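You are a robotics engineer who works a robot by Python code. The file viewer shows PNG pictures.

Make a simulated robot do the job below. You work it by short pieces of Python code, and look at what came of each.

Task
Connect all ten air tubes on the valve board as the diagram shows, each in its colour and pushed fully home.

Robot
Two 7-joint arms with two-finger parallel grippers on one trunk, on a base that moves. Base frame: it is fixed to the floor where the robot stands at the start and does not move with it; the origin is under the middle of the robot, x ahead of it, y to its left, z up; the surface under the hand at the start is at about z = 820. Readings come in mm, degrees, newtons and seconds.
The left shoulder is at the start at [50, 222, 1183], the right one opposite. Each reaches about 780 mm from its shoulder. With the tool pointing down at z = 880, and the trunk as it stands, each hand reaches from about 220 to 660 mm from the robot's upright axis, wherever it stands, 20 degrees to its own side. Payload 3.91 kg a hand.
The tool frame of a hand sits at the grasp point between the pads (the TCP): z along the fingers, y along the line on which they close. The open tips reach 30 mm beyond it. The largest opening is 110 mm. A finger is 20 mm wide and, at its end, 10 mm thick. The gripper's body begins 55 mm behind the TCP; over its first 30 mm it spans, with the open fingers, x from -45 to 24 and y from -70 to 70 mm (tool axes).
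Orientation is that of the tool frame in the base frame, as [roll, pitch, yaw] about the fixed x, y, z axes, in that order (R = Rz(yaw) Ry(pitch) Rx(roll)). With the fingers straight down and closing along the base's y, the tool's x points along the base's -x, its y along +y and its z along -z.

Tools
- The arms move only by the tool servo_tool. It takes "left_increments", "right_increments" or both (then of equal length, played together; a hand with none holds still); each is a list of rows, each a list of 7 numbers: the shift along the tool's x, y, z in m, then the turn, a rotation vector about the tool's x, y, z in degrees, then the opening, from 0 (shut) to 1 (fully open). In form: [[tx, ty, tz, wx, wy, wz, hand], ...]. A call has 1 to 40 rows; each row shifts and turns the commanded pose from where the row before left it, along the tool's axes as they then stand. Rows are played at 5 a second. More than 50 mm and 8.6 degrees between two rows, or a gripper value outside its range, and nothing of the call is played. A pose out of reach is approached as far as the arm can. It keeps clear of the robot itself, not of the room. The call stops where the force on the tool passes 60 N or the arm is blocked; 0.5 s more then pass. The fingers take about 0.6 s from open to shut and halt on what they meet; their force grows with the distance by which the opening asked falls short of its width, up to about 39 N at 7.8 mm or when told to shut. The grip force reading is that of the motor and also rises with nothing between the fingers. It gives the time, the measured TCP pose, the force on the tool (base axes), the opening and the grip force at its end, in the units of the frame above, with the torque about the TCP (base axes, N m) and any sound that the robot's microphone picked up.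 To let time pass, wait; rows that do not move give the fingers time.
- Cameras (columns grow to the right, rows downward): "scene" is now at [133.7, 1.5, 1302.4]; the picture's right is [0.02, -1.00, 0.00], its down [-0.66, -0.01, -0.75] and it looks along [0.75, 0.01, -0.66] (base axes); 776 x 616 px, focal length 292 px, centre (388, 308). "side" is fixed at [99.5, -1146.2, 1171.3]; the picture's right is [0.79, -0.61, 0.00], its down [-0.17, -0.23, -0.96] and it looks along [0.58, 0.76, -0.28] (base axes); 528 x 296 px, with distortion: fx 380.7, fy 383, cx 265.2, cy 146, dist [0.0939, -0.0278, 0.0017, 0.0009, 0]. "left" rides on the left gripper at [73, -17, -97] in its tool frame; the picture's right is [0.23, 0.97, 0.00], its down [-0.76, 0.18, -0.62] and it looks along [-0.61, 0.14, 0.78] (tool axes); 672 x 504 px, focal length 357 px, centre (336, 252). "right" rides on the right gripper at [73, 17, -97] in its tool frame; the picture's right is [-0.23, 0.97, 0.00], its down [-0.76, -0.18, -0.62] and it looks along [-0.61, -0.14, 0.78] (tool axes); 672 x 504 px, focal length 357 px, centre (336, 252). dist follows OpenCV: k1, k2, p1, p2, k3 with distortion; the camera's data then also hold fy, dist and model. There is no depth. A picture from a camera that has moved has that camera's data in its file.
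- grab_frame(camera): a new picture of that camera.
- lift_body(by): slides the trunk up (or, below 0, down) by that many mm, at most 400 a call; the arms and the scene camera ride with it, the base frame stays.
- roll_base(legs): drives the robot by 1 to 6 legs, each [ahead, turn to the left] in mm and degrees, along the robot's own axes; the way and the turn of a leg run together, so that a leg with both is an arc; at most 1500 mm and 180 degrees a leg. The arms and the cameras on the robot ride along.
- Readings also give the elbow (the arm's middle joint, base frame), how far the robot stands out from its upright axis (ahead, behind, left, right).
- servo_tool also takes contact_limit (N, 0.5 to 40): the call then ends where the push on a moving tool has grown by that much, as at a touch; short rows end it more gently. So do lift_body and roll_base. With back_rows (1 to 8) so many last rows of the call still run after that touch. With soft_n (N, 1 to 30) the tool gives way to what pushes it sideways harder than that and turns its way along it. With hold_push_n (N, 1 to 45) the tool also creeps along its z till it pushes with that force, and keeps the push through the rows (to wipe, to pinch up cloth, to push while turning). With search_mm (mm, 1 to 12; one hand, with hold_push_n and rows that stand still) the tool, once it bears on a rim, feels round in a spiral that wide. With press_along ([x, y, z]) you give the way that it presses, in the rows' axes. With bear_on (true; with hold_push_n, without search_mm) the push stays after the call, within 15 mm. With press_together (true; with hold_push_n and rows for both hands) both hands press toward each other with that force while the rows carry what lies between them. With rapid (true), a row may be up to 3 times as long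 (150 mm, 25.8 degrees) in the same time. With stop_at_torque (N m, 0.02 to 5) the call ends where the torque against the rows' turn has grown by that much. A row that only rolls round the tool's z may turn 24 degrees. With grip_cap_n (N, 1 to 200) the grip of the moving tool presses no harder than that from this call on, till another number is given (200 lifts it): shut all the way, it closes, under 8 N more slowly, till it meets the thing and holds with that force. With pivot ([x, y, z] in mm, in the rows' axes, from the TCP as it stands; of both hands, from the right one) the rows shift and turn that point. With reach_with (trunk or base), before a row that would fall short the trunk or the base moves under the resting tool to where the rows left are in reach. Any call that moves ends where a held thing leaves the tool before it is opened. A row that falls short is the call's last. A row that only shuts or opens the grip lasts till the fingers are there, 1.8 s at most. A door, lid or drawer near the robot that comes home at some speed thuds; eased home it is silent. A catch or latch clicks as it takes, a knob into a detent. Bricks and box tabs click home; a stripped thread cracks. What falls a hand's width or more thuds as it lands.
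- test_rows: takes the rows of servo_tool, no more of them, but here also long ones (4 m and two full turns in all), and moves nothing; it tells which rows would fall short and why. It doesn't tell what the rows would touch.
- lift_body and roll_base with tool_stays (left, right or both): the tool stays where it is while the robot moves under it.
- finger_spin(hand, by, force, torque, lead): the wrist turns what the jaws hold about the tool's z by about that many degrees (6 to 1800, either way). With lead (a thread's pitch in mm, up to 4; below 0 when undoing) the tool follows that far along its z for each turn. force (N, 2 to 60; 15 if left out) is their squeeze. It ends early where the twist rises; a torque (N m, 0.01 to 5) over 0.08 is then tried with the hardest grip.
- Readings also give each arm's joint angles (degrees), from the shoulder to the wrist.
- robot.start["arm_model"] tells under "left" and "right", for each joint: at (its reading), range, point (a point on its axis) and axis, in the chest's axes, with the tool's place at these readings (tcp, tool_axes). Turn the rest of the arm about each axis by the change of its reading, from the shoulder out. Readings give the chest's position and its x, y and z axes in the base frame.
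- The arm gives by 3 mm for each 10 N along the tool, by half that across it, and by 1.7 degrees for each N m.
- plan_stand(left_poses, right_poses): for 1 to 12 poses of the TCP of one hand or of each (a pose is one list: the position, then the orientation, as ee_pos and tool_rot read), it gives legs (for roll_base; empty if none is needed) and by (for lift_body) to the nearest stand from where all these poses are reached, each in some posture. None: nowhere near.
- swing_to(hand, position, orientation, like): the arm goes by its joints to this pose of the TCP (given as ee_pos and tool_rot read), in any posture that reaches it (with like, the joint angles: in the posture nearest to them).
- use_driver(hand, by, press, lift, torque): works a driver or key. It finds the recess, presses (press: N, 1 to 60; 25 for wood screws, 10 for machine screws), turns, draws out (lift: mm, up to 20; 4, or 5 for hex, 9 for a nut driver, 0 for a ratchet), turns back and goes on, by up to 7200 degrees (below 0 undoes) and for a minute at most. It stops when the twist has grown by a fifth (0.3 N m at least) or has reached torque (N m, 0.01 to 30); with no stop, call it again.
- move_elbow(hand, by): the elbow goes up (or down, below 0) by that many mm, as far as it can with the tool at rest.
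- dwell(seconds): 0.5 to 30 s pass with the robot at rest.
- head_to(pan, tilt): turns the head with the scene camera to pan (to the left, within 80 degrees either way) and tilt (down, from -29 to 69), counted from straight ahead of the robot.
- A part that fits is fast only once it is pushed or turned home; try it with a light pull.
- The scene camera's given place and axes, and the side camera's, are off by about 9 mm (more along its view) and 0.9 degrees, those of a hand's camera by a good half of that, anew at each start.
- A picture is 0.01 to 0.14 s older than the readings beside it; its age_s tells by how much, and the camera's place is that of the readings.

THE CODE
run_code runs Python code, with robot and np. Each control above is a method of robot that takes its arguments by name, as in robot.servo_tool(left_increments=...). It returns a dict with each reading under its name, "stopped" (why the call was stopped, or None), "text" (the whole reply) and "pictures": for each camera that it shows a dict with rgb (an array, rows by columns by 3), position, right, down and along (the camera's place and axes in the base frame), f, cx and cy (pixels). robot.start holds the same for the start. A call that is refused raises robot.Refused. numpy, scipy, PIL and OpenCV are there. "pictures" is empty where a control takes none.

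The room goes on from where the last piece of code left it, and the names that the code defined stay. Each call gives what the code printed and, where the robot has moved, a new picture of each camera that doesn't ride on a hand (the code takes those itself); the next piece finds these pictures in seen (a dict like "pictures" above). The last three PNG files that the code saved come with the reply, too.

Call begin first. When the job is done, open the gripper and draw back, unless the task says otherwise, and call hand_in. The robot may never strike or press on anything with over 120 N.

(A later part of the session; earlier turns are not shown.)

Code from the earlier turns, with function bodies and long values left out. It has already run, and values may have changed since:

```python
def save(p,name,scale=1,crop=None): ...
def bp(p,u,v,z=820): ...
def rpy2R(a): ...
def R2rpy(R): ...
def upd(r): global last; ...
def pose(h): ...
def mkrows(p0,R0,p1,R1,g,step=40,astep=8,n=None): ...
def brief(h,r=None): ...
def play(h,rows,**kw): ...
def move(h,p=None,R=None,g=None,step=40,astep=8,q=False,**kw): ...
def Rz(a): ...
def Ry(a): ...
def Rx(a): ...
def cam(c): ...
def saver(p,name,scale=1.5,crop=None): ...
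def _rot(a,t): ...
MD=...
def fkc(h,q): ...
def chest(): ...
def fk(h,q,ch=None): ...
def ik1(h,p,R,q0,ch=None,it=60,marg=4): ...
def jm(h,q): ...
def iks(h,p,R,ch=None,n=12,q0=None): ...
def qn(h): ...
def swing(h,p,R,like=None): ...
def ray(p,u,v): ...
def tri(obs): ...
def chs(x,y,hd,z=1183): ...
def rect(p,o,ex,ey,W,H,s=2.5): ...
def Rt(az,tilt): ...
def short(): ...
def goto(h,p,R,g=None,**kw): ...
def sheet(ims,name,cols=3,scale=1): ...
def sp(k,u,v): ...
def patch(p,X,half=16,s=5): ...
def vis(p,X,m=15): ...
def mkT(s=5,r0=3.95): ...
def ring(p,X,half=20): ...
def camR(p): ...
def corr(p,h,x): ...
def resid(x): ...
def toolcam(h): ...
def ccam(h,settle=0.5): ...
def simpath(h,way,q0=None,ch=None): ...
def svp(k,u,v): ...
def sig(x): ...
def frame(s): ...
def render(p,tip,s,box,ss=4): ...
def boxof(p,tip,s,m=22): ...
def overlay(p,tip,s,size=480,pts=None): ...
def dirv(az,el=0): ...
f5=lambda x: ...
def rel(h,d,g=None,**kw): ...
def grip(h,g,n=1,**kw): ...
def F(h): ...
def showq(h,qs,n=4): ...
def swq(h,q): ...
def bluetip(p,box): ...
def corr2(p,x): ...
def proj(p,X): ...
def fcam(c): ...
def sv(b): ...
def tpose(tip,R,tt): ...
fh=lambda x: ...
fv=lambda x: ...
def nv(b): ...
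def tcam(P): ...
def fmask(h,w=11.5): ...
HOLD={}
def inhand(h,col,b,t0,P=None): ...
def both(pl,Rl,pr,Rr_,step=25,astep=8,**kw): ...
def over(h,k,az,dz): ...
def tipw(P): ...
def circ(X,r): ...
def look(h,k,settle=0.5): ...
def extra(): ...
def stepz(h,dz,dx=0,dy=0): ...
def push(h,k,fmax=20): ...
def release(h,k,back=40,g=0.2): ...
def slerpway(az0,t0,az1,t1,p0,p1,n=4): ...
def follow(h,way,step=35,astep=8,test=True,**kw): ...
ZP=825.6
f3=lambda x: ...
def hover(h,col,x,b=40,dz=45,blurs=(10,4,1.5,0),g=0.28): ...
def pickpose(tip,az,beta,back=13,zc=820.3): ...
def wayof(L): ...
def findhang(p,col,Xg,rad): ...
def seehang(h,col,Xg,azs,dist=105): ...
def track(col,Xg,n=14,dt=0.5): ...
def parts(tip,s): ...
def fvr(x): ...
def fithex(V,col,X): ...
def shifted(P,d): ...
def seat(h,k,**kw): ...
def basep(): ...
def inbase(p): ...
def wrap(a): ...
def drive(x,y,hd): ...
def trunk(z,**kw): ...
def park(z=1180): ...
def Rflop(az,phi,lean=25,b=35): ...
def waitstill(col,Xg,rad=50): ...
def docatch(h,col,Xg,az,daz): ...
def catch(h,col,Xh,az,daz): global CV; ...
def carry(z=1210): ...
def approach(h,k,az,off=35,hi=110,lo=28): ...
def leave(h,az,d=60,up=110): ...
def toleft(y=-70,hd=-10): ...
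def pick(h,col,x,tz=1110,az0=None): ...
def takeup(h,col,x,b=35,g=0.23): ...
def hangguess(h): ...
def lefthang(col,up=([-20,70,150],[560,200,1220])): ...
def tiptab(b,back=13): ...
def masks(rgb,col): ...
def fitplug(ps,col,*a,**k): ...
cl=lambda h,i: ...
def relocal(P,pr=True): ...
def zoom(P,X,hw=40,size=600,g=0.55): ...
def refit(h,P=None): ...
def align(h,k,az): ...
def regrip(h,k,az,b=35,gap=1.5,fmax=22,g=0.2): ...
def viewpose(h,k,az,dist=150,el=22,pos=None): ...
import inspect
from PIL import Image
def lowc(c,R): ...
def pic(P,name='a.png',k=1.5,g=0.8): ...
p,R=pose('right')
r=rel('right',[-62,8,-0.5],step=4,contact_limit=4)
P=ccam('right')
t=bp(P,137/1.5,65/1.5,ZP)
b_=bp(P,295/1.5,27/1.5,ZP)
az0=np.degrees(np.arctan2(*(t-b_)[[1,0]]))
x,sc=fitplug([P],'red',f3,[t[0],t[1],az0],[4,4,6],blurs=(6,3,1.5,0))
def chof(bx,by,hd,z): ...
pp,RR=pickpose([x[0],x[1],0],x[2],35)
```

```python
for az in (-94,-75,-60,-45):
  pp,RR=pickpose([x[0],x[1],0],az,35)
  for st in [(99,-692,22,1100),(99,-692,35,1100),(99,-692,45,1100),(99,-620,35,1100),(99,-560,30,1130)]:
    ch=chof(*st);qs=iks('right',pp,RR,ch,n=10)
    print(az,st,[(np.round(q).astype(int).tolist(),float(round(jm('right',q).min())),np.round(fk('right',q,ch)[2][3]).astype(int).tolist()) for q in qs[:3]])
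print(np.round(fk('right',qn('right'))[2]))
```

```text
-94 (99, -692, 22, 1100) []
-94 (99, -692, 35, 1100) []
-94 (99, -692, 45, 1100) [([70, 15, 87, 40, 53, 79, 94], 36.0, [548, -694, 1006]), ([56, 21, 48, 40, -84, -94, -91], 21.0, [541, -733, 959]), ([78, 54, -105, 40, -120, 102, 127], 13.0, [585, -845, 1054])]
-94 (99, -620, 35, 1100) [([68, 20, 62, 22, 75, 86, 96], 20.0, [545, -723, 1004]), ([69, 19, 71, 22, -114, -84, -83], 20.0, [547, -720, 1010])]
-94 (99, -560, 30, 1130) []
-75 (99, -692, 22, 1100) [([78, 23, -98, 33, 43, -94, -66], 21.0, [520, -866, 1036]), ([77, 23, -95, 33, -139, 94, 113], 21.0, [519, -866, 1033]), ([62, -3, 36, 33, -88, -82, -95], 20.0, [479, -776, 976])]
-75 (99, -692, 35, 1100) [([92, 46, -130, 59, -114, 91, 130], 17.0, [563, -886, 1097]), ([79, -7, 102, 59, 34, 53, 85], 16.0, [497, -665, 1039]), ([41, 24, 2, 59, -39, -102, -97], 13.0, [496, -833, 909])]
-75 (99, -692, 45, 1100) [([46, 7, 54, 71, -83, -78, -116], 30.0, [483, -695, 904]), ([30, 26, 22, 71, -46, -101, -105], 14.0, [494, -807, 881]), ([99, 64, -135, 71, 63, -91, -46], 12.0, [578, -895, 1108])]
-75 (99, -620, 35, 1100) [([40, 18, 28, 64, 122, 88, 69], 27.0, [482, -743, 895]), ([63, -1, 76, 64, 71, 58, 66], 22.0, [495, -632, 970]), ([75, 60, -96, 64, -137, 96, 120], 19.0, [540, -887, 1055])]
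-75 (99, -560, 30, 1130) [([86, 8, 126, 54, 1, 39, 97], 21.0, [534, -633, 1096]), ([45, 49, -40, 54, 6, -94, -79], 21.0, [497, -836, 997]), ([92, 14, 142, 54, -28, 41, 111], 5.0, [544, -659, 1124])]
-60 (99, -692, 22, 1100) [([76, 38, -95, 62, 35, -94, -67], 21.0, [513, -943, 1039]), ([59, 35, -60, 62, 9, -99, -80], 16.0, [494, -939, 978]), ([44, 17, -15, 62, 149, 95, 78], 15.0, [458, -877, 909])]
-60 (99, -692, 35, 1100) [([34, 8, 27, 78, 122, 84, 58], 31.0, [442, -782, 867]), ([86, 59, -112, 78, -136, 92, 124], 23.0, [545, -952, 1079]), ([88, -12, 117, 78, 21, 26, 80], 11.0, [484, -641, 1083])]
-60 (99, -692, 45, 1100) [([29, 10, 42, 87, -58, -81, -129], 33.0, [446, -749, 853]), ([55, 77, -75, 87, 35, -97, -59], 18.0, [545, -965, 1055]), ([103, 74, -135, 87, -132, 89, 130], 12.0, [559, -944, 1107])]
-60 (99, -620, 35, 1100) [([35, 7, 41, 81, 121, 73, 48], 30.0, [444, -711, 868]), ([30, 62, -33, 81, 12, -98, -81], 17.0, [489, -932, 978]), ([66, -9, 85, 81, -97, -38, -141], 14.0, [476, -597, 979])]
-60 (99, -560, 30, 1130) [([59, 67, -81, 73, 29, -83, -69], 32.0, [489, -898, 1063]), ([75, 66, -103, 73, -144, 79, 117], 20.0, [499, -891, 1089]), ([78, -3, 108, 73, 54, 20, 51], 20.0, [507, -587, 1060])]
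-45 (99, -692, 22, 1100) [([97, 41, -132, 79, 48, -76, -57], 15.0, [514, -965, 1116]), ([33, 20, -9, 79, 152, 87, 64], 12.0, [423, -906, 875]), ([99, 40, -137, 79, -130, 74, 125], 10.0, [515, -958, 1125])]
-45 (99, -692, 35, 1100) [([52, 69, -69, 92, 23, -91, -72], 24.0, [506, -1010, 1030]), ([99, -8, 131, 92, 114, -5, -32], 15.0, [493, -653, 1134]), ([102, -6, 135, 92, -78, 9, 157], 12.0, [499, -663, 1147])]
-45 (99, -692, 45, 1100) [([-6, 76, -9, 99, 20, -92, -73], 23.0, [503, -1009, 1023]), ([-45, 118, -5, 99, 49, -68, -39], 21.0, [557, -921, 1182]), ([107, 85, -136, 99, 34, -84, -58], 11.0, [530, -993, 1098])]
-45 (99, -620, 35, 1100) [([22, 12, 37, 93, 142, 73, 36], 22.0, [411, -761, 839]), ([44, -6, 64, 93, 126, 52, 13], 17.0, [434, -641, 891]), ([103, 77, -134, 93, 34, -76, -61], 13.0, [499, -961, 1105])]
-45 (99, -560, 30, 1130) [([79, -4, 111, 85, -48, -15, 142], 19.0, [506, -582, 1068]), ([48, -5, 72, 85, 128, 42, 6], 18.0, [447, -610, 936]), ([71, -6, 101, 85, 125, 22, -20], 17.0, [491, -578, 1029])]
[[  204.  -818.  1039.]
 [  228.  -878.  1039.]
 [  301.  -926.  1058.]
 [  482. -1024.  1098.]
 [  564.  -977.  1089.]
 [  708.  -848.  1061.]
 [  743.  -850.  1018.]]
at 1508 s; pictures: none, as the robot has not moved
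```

```python
R=Rt(-190,32);goto('right',lowc([835,-775,875],R),R,step=15)
P=ccam('right');pic(P,'a.png')
im=P['rgb'].astype(int);m=(im[...,0]>im[...,1]*1.8)&(im[...,0]>90)
for u in range(20,672,60):
    v=np.where(m[:,u])[0]
    if len(v): print(u,v.mean(),bp(P,u,v.mean(),822))
```

```text
20 144.5 [ 817.26 -921.36  822.  ]
80 128.0 [ 822.38 -887.49  822.  ]
140 106.0 [ 824.7  -852.87  822.  ]
200 87.5 [ 828.34 -822.67  822.  ]
260 74.5 [ 834.2 -796.   822. ]
320 64.5 [ 841.29 -770.77  822.  ]
380 57.0 [ 849.53 -746.17  822.  ]
440 50.5 [ 858.32 -721.55  822.  ]
500 45.5 [ 868.04 -696.66  822.  ]
560 40.5 [ 877.94 -671.29  822.  ]
620 35.0 [ 887.71 -645.53  822.  ]
at 1510 s; pictures: scene, side, a.png
```

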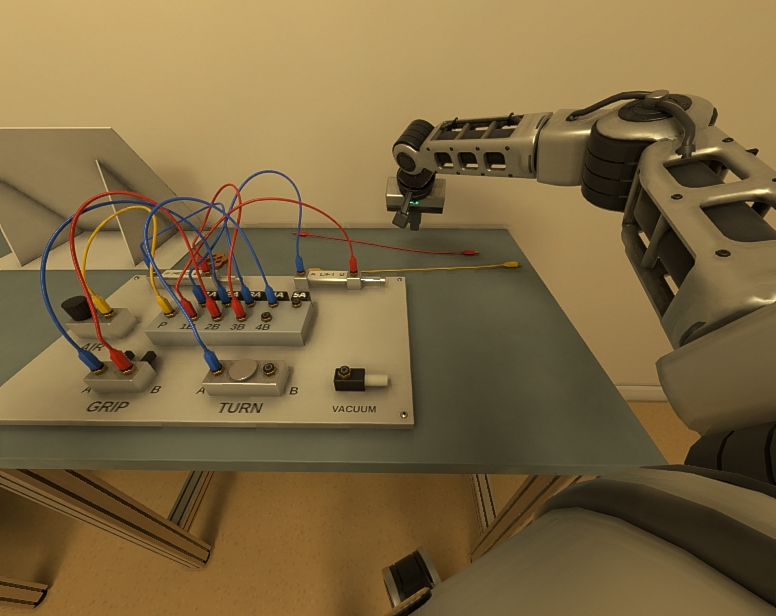

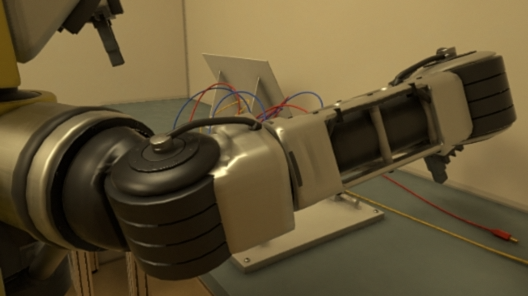

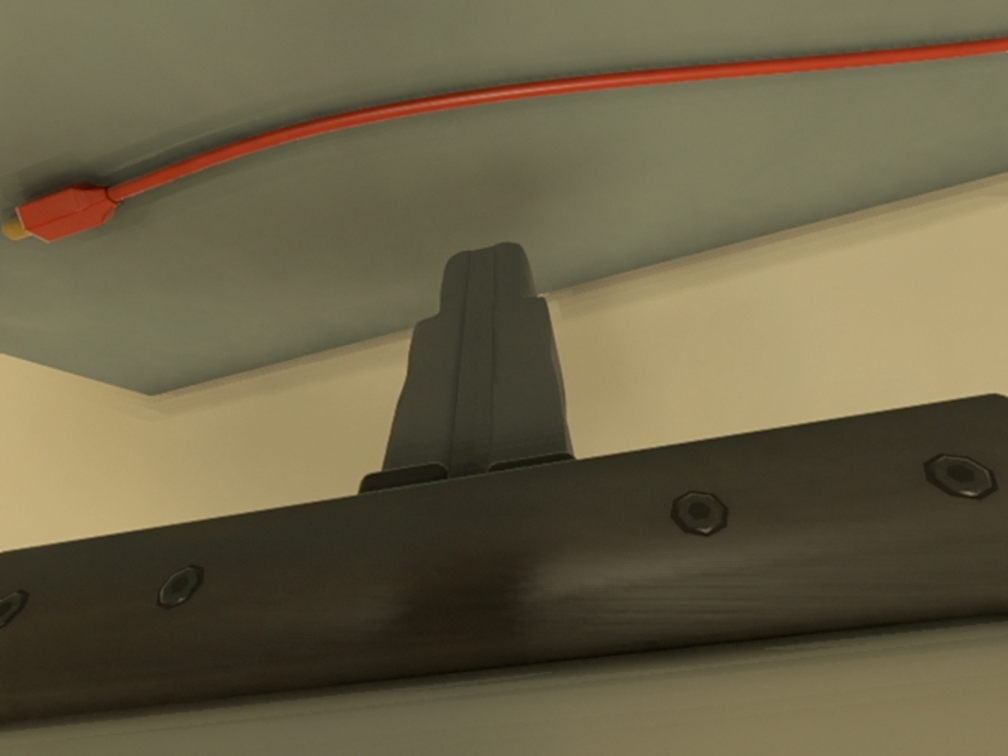

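```python
R=Rt(-183,25);goto('right',lowc([857,-785,836],R),R,step=10)
rel('right',[0,0,-9],step=4,contact_limit=3)
r=rel('right',[0,0,-9],step=1,contact_limit=2.5);p,R=pose('right');print('touch',bool(r['stopped']),p+R@[10,0,30])
rel('right',[0,0,0.4])
r=rel('right',[-85,0,-0.3],step=4,contact_limit=4);brief('right');print(pose('right')[0]+R@[10,0,30])
P=ccam('right');pic(P,'a.png')
```

```text
touch True [ 856.11 -783.84  818.87]
right t 1517.6 pos [823.4, -784.0, 852.0] rot [179.8, 24.7, 176.7] F [-0.2, -0.1, 0.1] w 0.0 gf 29.7 STOP:stopped in row 10 (right hand): the force on the tool changed by as much as was asked; the commanded pose now lies on the row's line, as far along as the tool got
[ 826.91 -784.04  820.57]
at 1518 s; pictures: scene, side, a.png
```

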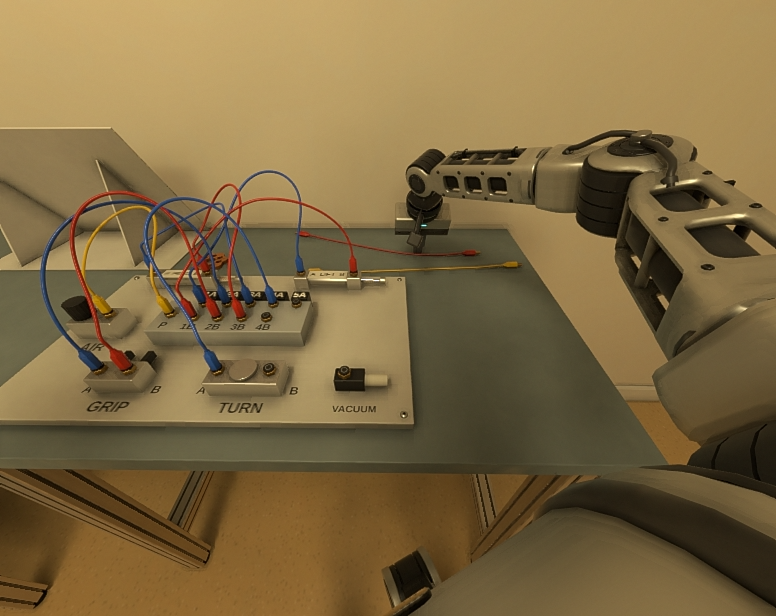

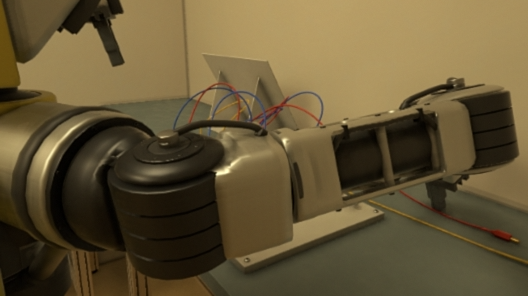

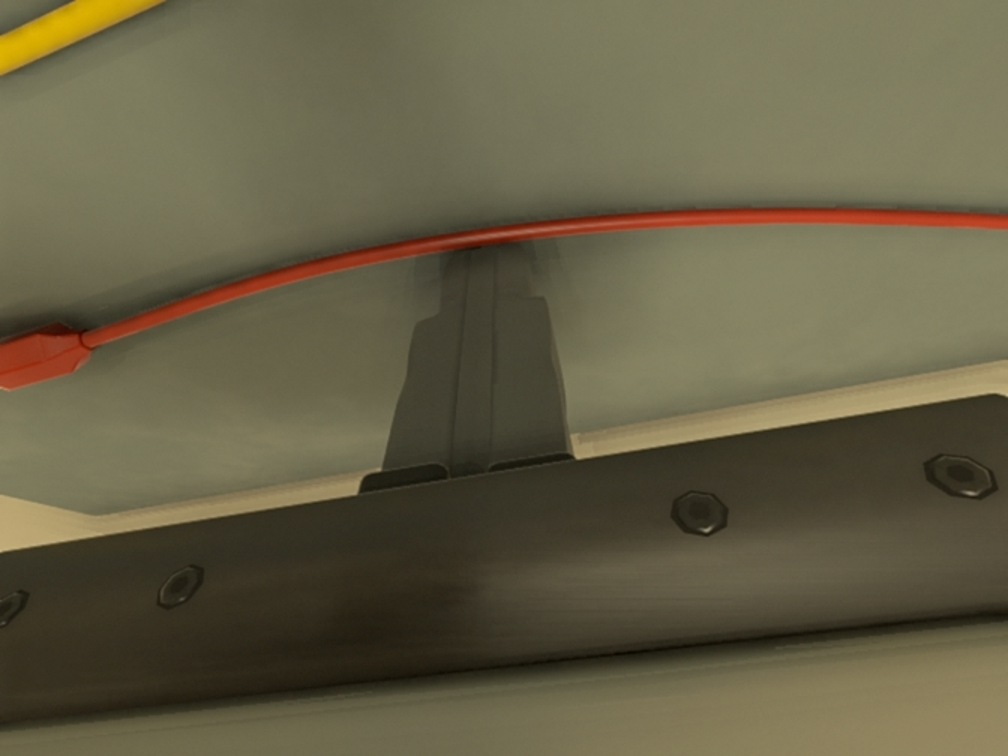

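```python
rel('right',[0,0,0.3])
r=rel('right',[-54,0,0],step=4,contact_limit=4);brief('right');print(pose('right')[0]+R@[10,0,30])
P=ccam('right');pic(P,'a.png')
```

```text
right t 1521.7 pos [768.1, -784.0, 851.9] rot [179.7, 24.7, 176.6] F [-0.3, -0.6, -0.1] w 0.0 gf 30.1 
[ 771.61 -784.04  820.47]
at 1522 s; pictures: scene, side, a.png
```

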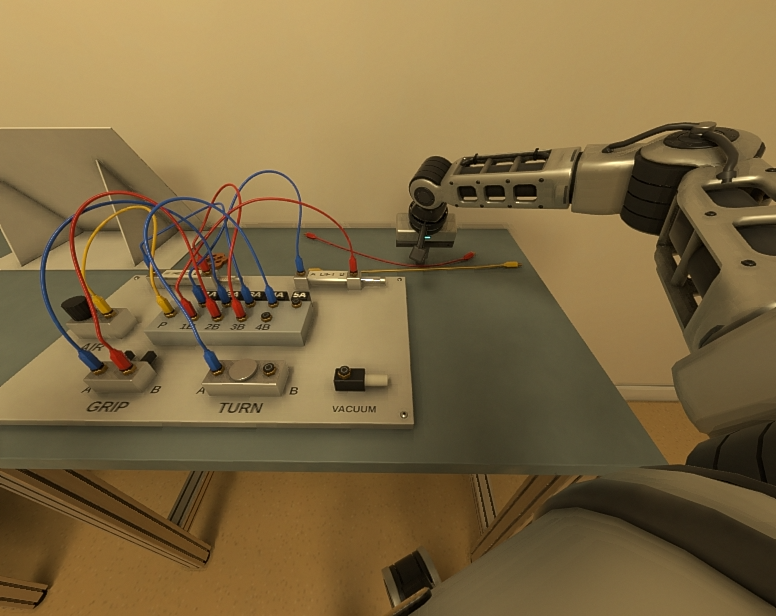

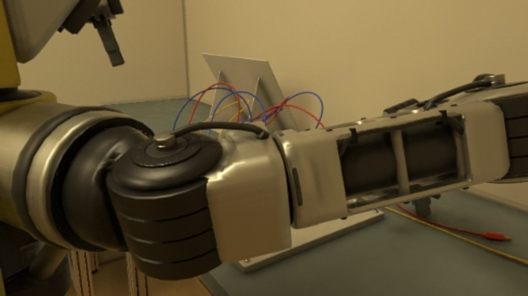

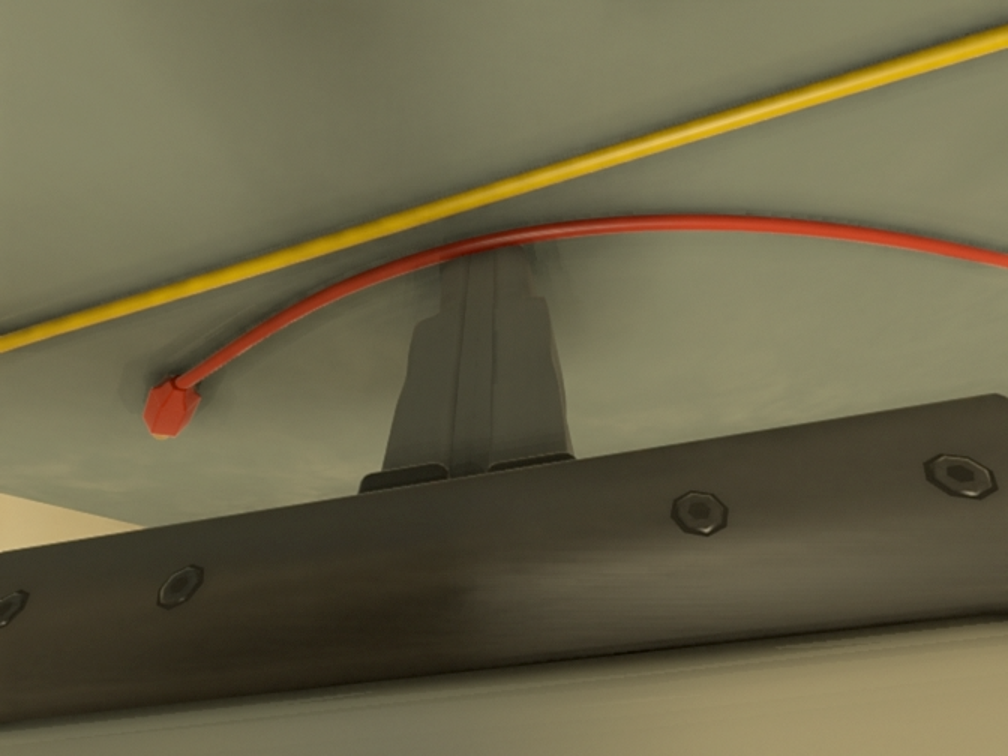

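```python
rel('right',[6,0,0.5],step=3);rel('right',[6,0,12],step=4);rel('right',[0,0,40],step=10)
R=Rt(-183,20);goto('right',[775,-880,925],R,step=15)
P=ccam('right');pic(P,'a.png')
```

```text
at 1528 s; pictures: scene, side, a.png
```

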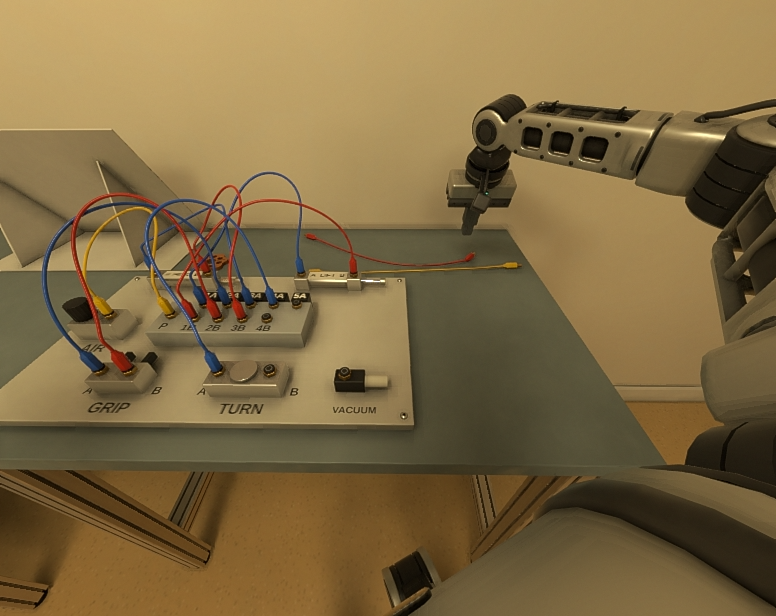

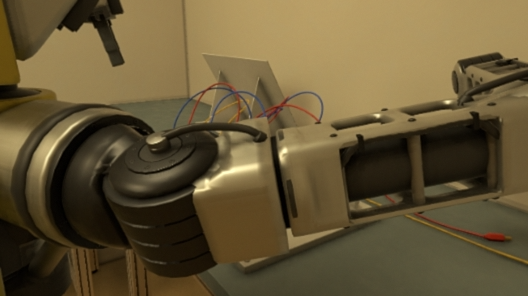

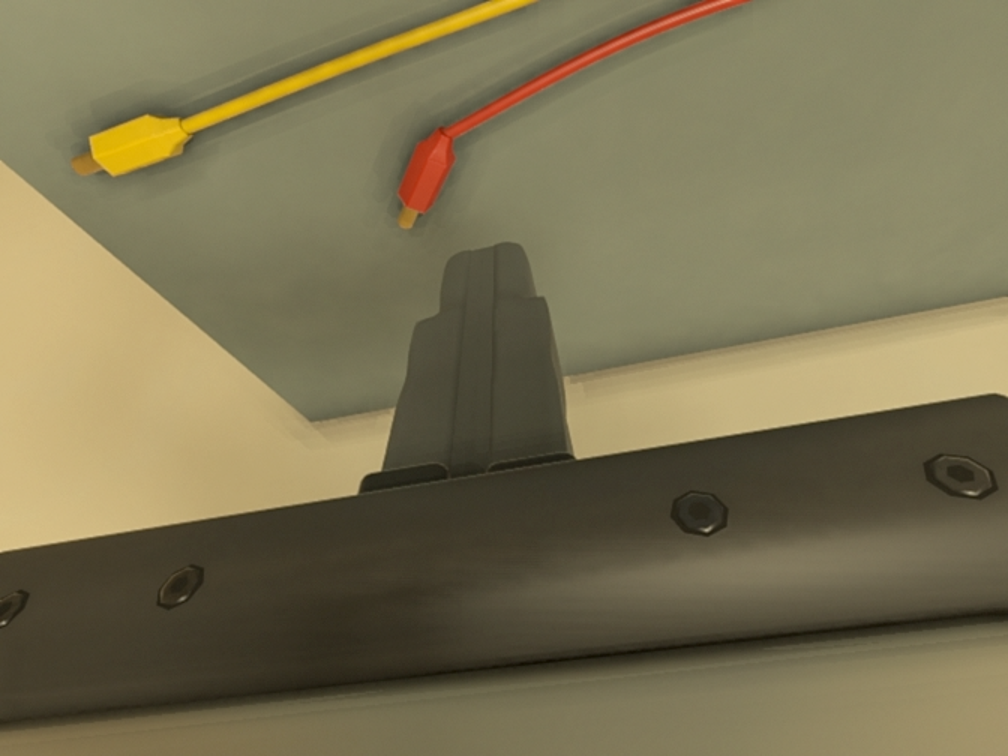

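```python
t=bp(P,406/1.5,226/1.5,ZP);b_=bp(P,442/1.5,132/1.5,ZP);az0=np.degrees(np.arctan2(*(t-b_)[[1,0]]));print(t,az0)
x,sc=fitplug([P],'red',f3,[t[0],t[1],az0],[3,3,6],blurs=(4,1.5,0));print(x,sc);XR=x
t=bp(P,74/1.5,166/1.5,ZP);b_=bp(P,188/1.5,127/1.5,ZP);az0=np.degrees(np.arctan2(*(t-b_)[[1,0]]));print(t,az0)
XY,sc=fitplug([P],'yellow',f3,[t[0],t[1],az0],[3,3,6],blurs=(4,1.5,0));print(XY,sc)
trunk(1130,tool_stays='left');brief('right')
pp,RR=pickpose([x[0],x[1],0],x[2],35)
p0=pose('right')[0]
way=wayof([(p0,-183,20),([770,-880,1000],-110,0),([770,-885,960],x[2]-25,-30),(pp+[0,0,45],x[2],-55)])
print(simpath('right',way),simpath('right',way+[(pp,RR)]))
```

```text
[ 818.62 -918.65  825.6 ] -39.65783943008575
[ 816.68 -919.25  -43.5 ] 0.43
[  759.02 -1010.6    825.6 ] -89.73072188898699
[  759.3  -1009.4    -88.52] 0.48
right t 1529.6 pos [775.2, -879.9, 1009.8] rot [-179.7, 19.8, 177.1] F [0.5, -0.5, -0.6] w 0.0 gf 29.6 
(array([  86.99,   48.09, -109.94,   81.42,   37.01,  -84.52,  -66.62]), np.float64(17.0), np.float64(0.0)) (array([  79.27,   45.95, -106.81,   76.71,   32.99,  -81.79,  -64.49]), np.float64(17.0), np.float64(0.0))
at 1530 s; pictures: scene, side
```

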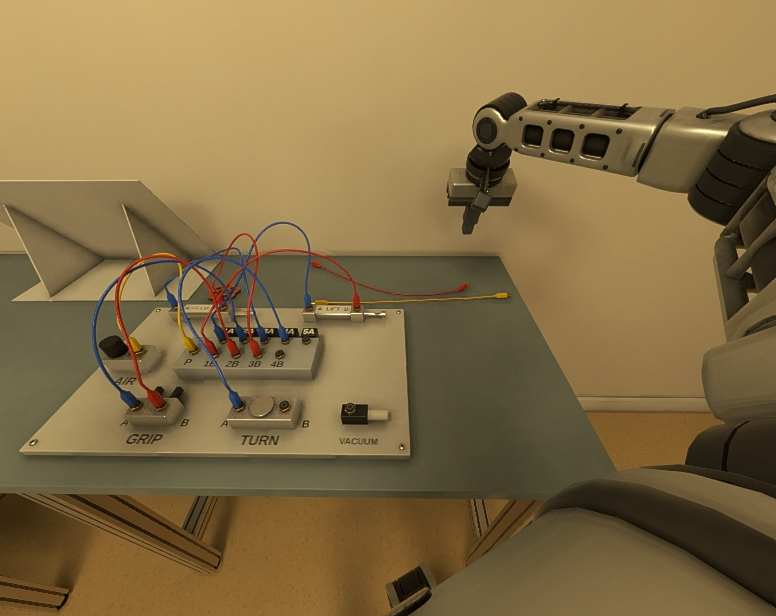

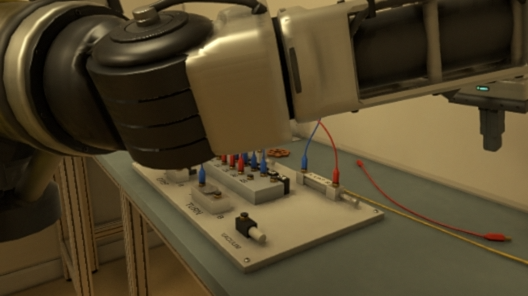

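```python
grip('right',0.28)
ok=follow('right',way);print(ok,qn('right'))
x,P=hover('right','red',XR,35)
pic(P,'a.png');save(overlay(P,*f3(x)),'b.png')
```

```text
True [  95.3   45.  -124.4   81.3   43.8  -79.5  -60.6]
plug [ 817.33 -920.96  -44.5 ] 0.46
at 1537 s; pictures: scene, side, a.png, b.png
```

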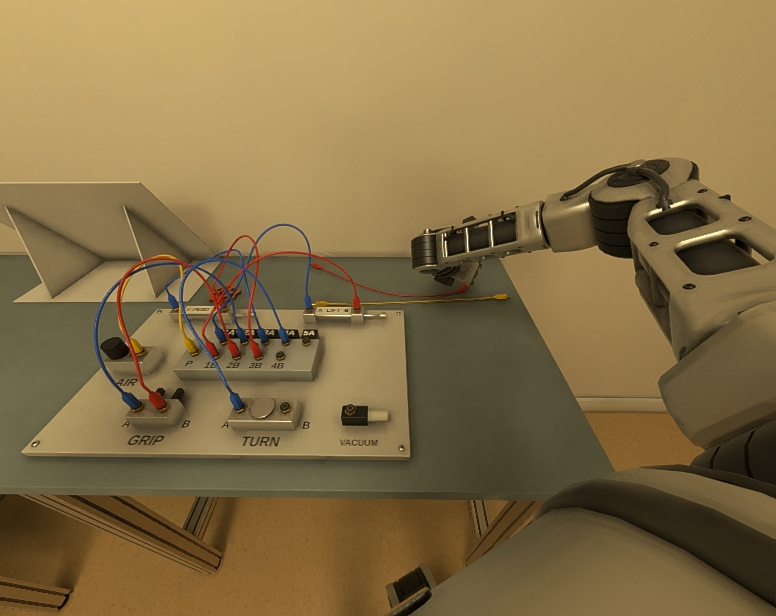

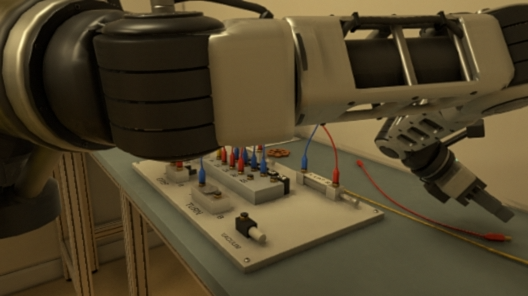

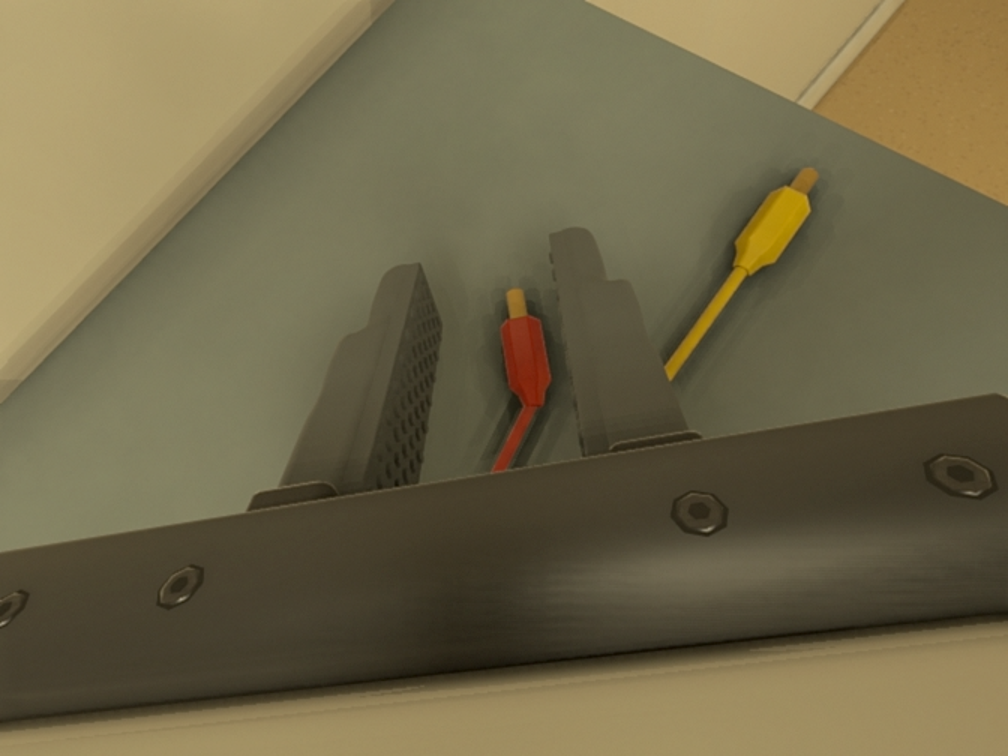

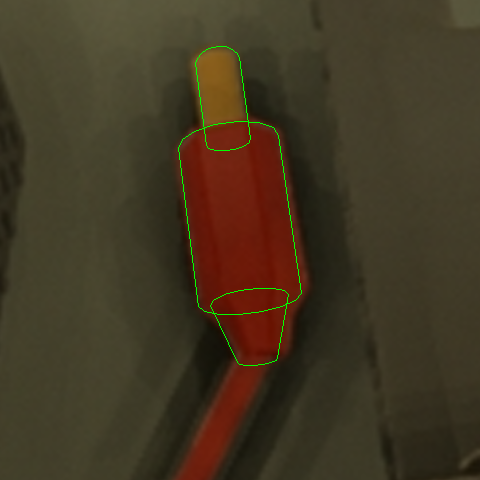

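```python
x[2]=-42.5
im=takeup('right','red',x,g=0.26)
P=ccam('right',0);pic(P,'a.png');save(im,'b.png')
```

```text
plug [ 817.28 -920.6   -43.09] 0.45
touch True [ 799.41 -903.46  819.97]
right t 1541.2 pos [785.5, -892.2, 845.6] rot [179.7, -54.9, -42.6] F [0.4, -0.5, -0.5] w 12.1 gf 38.8 
right inhand [-1.8   0.99] 0.16 tip [ 9.28  0.99 46.03]
at 1542 s; pictures: scene, side, a.png, b.png
```

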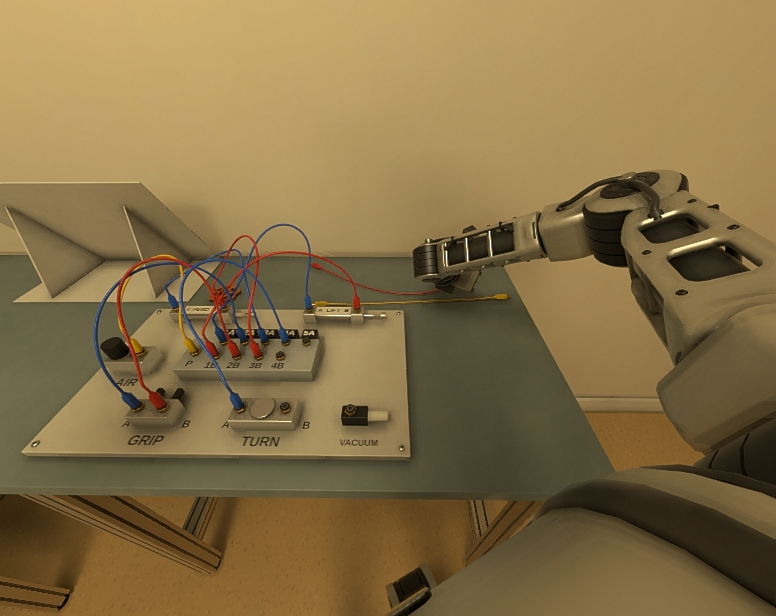

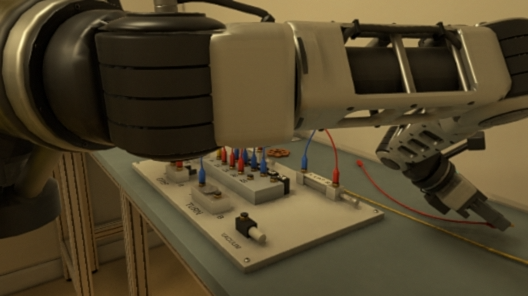

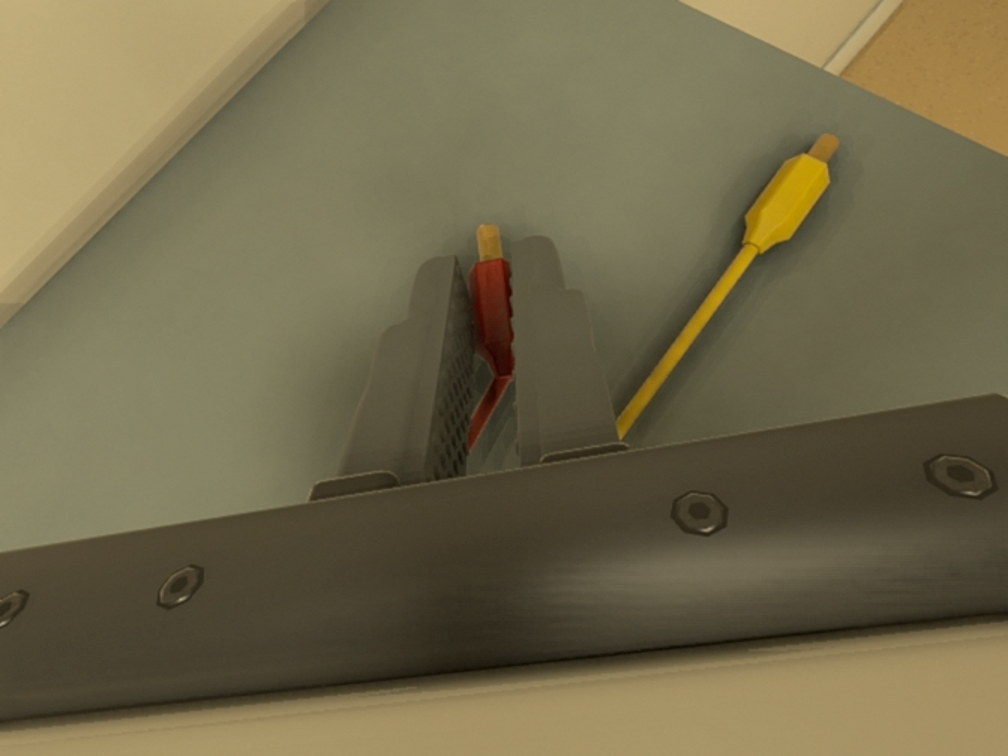

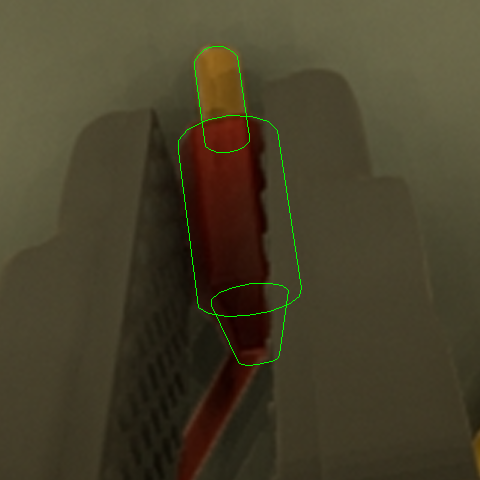

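```python
p,R=pose('right');az=-43
way=[(np.array([790,-880,960.]),Rt(az,-55)),(np.array([780,-850,1100.]),Rt(az,-55)),(np.array([770,-840,1200.]),Rt(az,-50))]
print(simpath('right',way))
print(follow('right',way,step=22))
trunk(1225);brief('right');brief('left')
```

```text
(array([ 118.8 ,   39.98, -100.17,   73.1 ,   56.71, -105.96,  -95.76]), np.float64(9.0), np.float64(0.0))
True
right t 1548.0 pos [771.2, -839.9, 1291.7] rot [179.8, -50.1, -42.5] F [-0.4, 0.0, -0.1] w 12.1 gf 39.3 
left t 1548.0 pos [353.2, -336.3, 1220.8] rot [-179.8, 15.1, 157.4] F [0.0, 0.2, 0.7] w 20.5 gf 0.1
at 1548 s; pictures: scene, side
```

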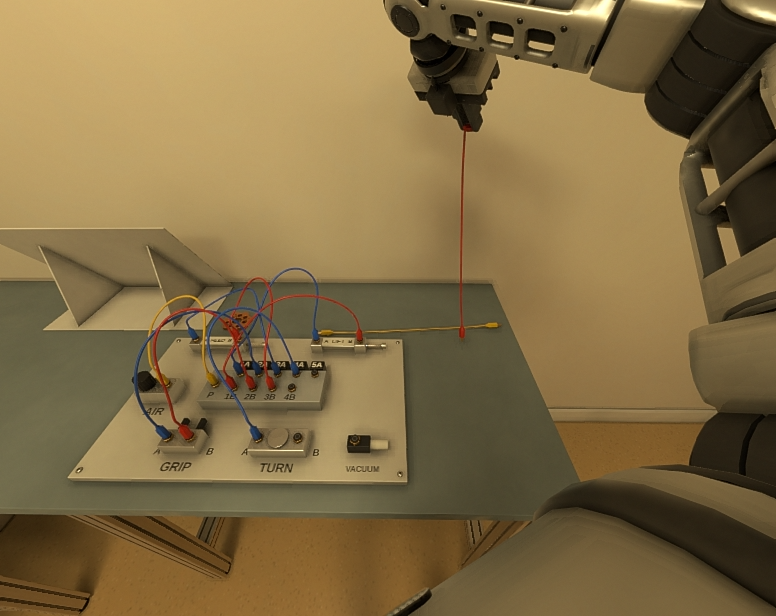

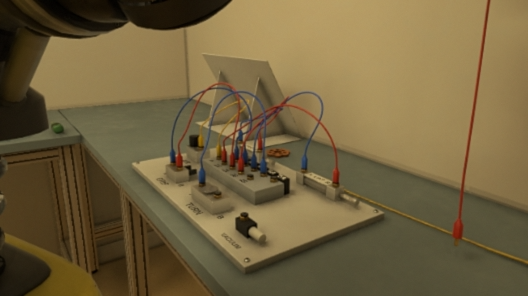

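```python
p,R=pose('right')
way=wayof([(p,-43,-50),([690,-780,1330],-35,-25)])
print(simpath('right',way));print(follow('right',way,step=20))
drive(99,-692,10);p,R=pose('right');brief('right');brief('left')
way=wayof([(p,-47,-25),([580,-890,1345],-72,5),([510,-870,1370],-108,10)])+[(np.array([530,-880,1375.]),Rt(-85,10))]
print(simpath('right',way),qn('right'))
way2=wayof([(p,-47,-25),([580,-890,1345],-72,5),([530,-880,1375],-85,10)])
print(simpath('right',way2))
```

```text
(array([ 130.02,   35.73, -101.52,   70.  ,   89.8 , -111.68,  -96.66]), np.float64(3.3), np.float64(0.0))
True
base [  99.7 -690.6   10. ] None
right t 1555.2 pos [656.8, -904.3, 1329.9] rot [-179.7, -25.1, -47.6] F [-0.3, -0.1, 0.3] w 12.1 gf 38.6 
left t 1555.2 pos [422.9, -399.4, 1221.2] rot [179.9, 15.2, 145.1] F [0.0, 0.3, 1.1] w 20.5 gf 0.1 
(array([ 145.38,   45.3 , -107.06,   77.16,  132.07, -114.  ,  -45.8 ]), np.float64(1.0), np.float64(0.0)) [ 134.6   34.9 -109.8   70.2   95.2 -107.5  -96.6]
(array([ 145.38,   45.3 , -107.06,   77.16,  132.07, -114.  ,  -45.8 ]), np.float64(1.0), np.float64(0.0))
at 1555 s; pictures: scene, side
```

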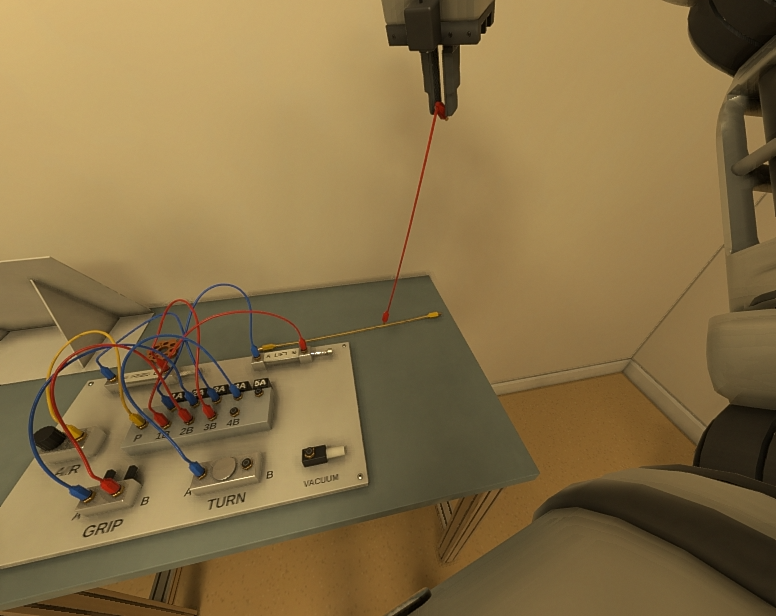

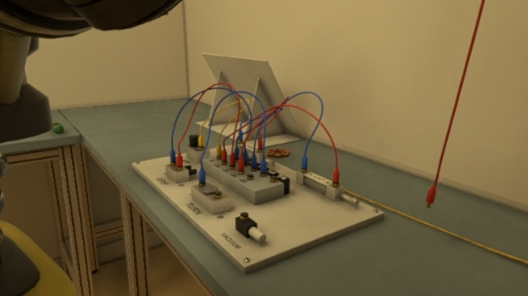

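```python
print(follow('right',way,step=20,astep=6));brief('right');print(qn('right'))
upd(robot.head_to(pan=-15,tilt=30));upd(robot.dwell(seconds=6))
print(hangguess('right'))
P=ccam('right',0);pic(P,'a.png')
```

```text
True
right t 1564.3 pos [528.4, -881.3, 1376.1] rot [179.8, 10.3, -84.9] F [-1.4, -0.1, 0.1] w 12.1 gf 38.9 
[ 147.6   44.6 -110.7   76.6  133.9 -113.1  -47.4]
[ 523.16 -810.06  974.25]
at 1571 s; pictures: scene, side, a.png
```

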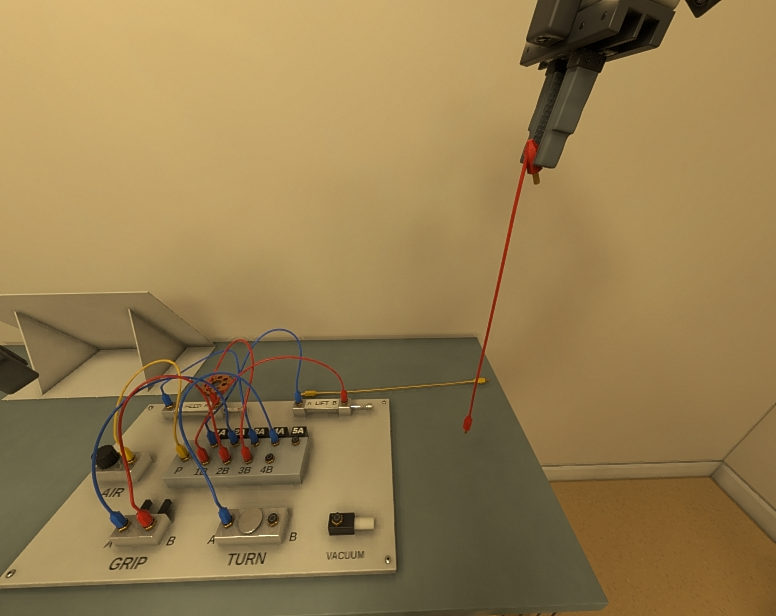

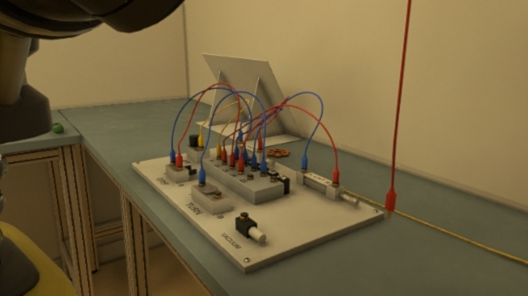

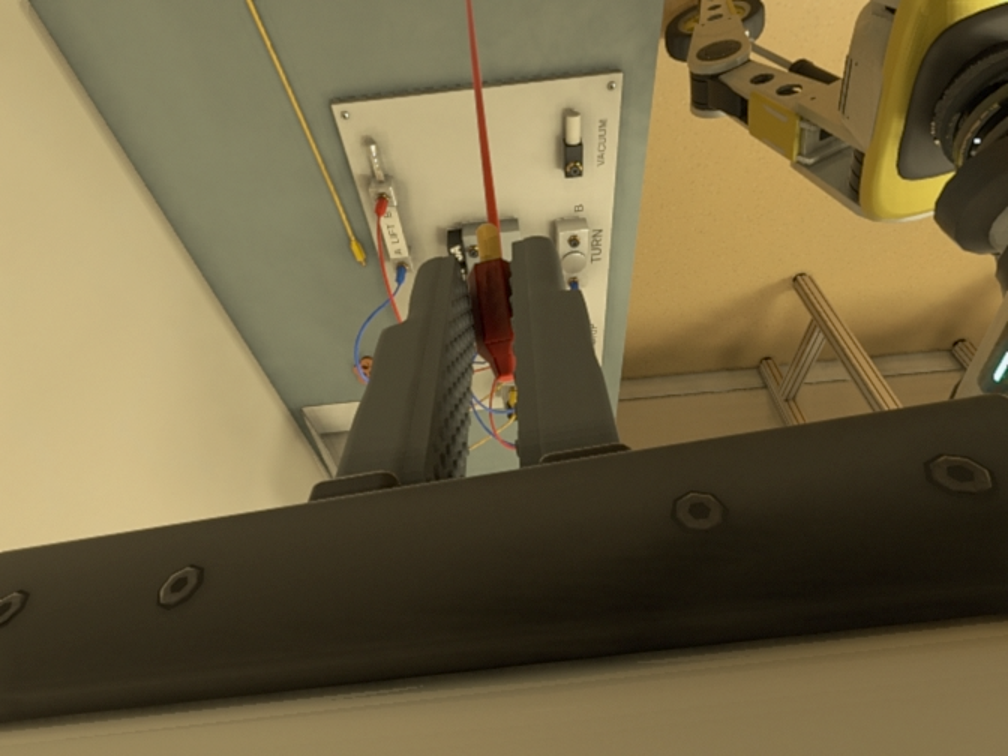

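```python
a=fcam('scene');p,R=pose('right');X=p+R@HOLD['right']['tip']
save(zoom(a,X+[0,10,20],45,800,0.7),'a.png')
b=fcam('side');pic(b,'b.png',2)
```

```text
at 1571 s; pictures: a.png, b.png
```

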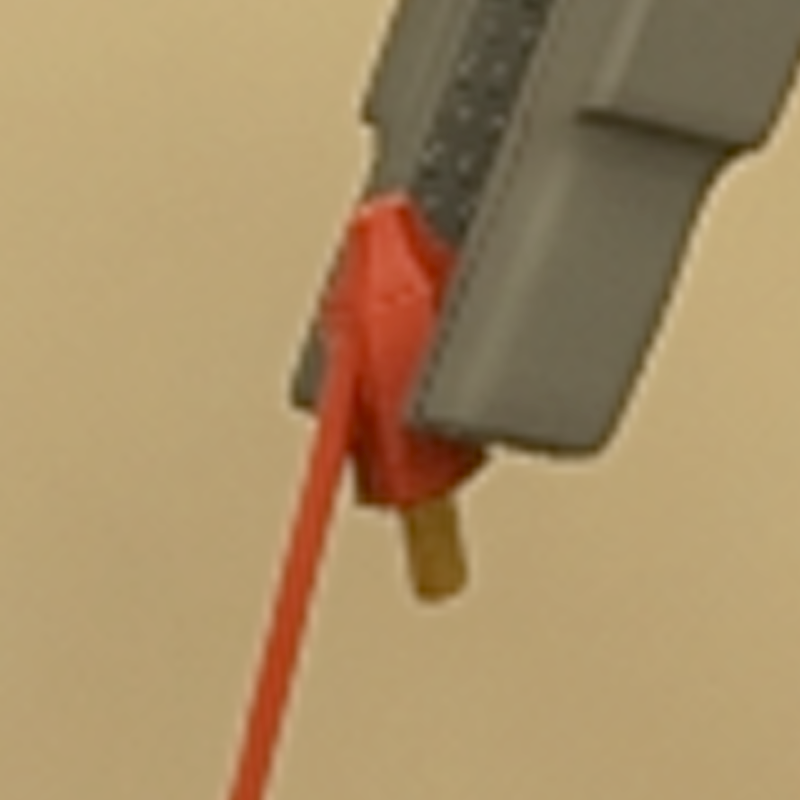

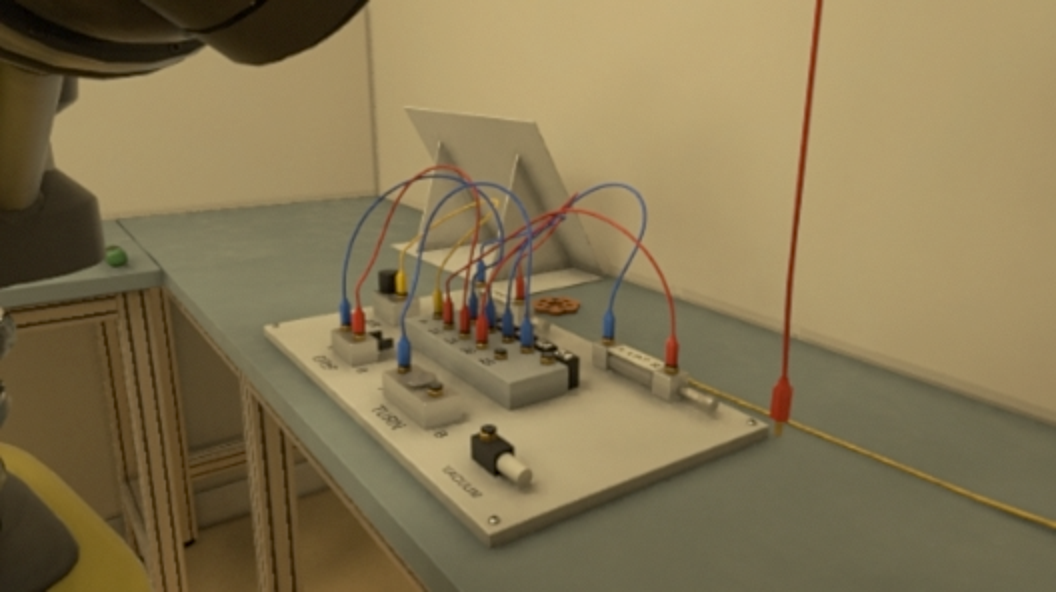

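```python
src=inspect.getsource(catch).replace('27.5*sv(b)','30*sv(b)');exec(src)
trunk(1238);p,R=pose('right');print(p)
way=[(np.array([530,-880,1410.]),Rt(-85,5))];print(simpath('right',way));print(follow('right',way,step=8,astep=2))
p,R=pose('right');neck=p+R@(HOLD['right']['tip']-44*sv(35));Xg=neck-[0,0,436];print(Xg)
Xg=waitstill('red',Xg);print(Xg,neck)
```

```text
[ 529.9 -880.8 1389.2]
(array([ 154.82,   36.93, -122.47,   71.03,  137.59, -114.  ,  -53.38]), np.float64(1.0), np.float64(0.0))
True
[ 527.99 -863.61  966.47]
still after 2 [ 533.52 -864.4   957.3 ] [1.0, 1.0] px 469 418 390 176
[ 533.52 -864.4   957.3 ] [ 527.99 -863.61 1402.47]
at 1576 s; pictures: scene, side
```

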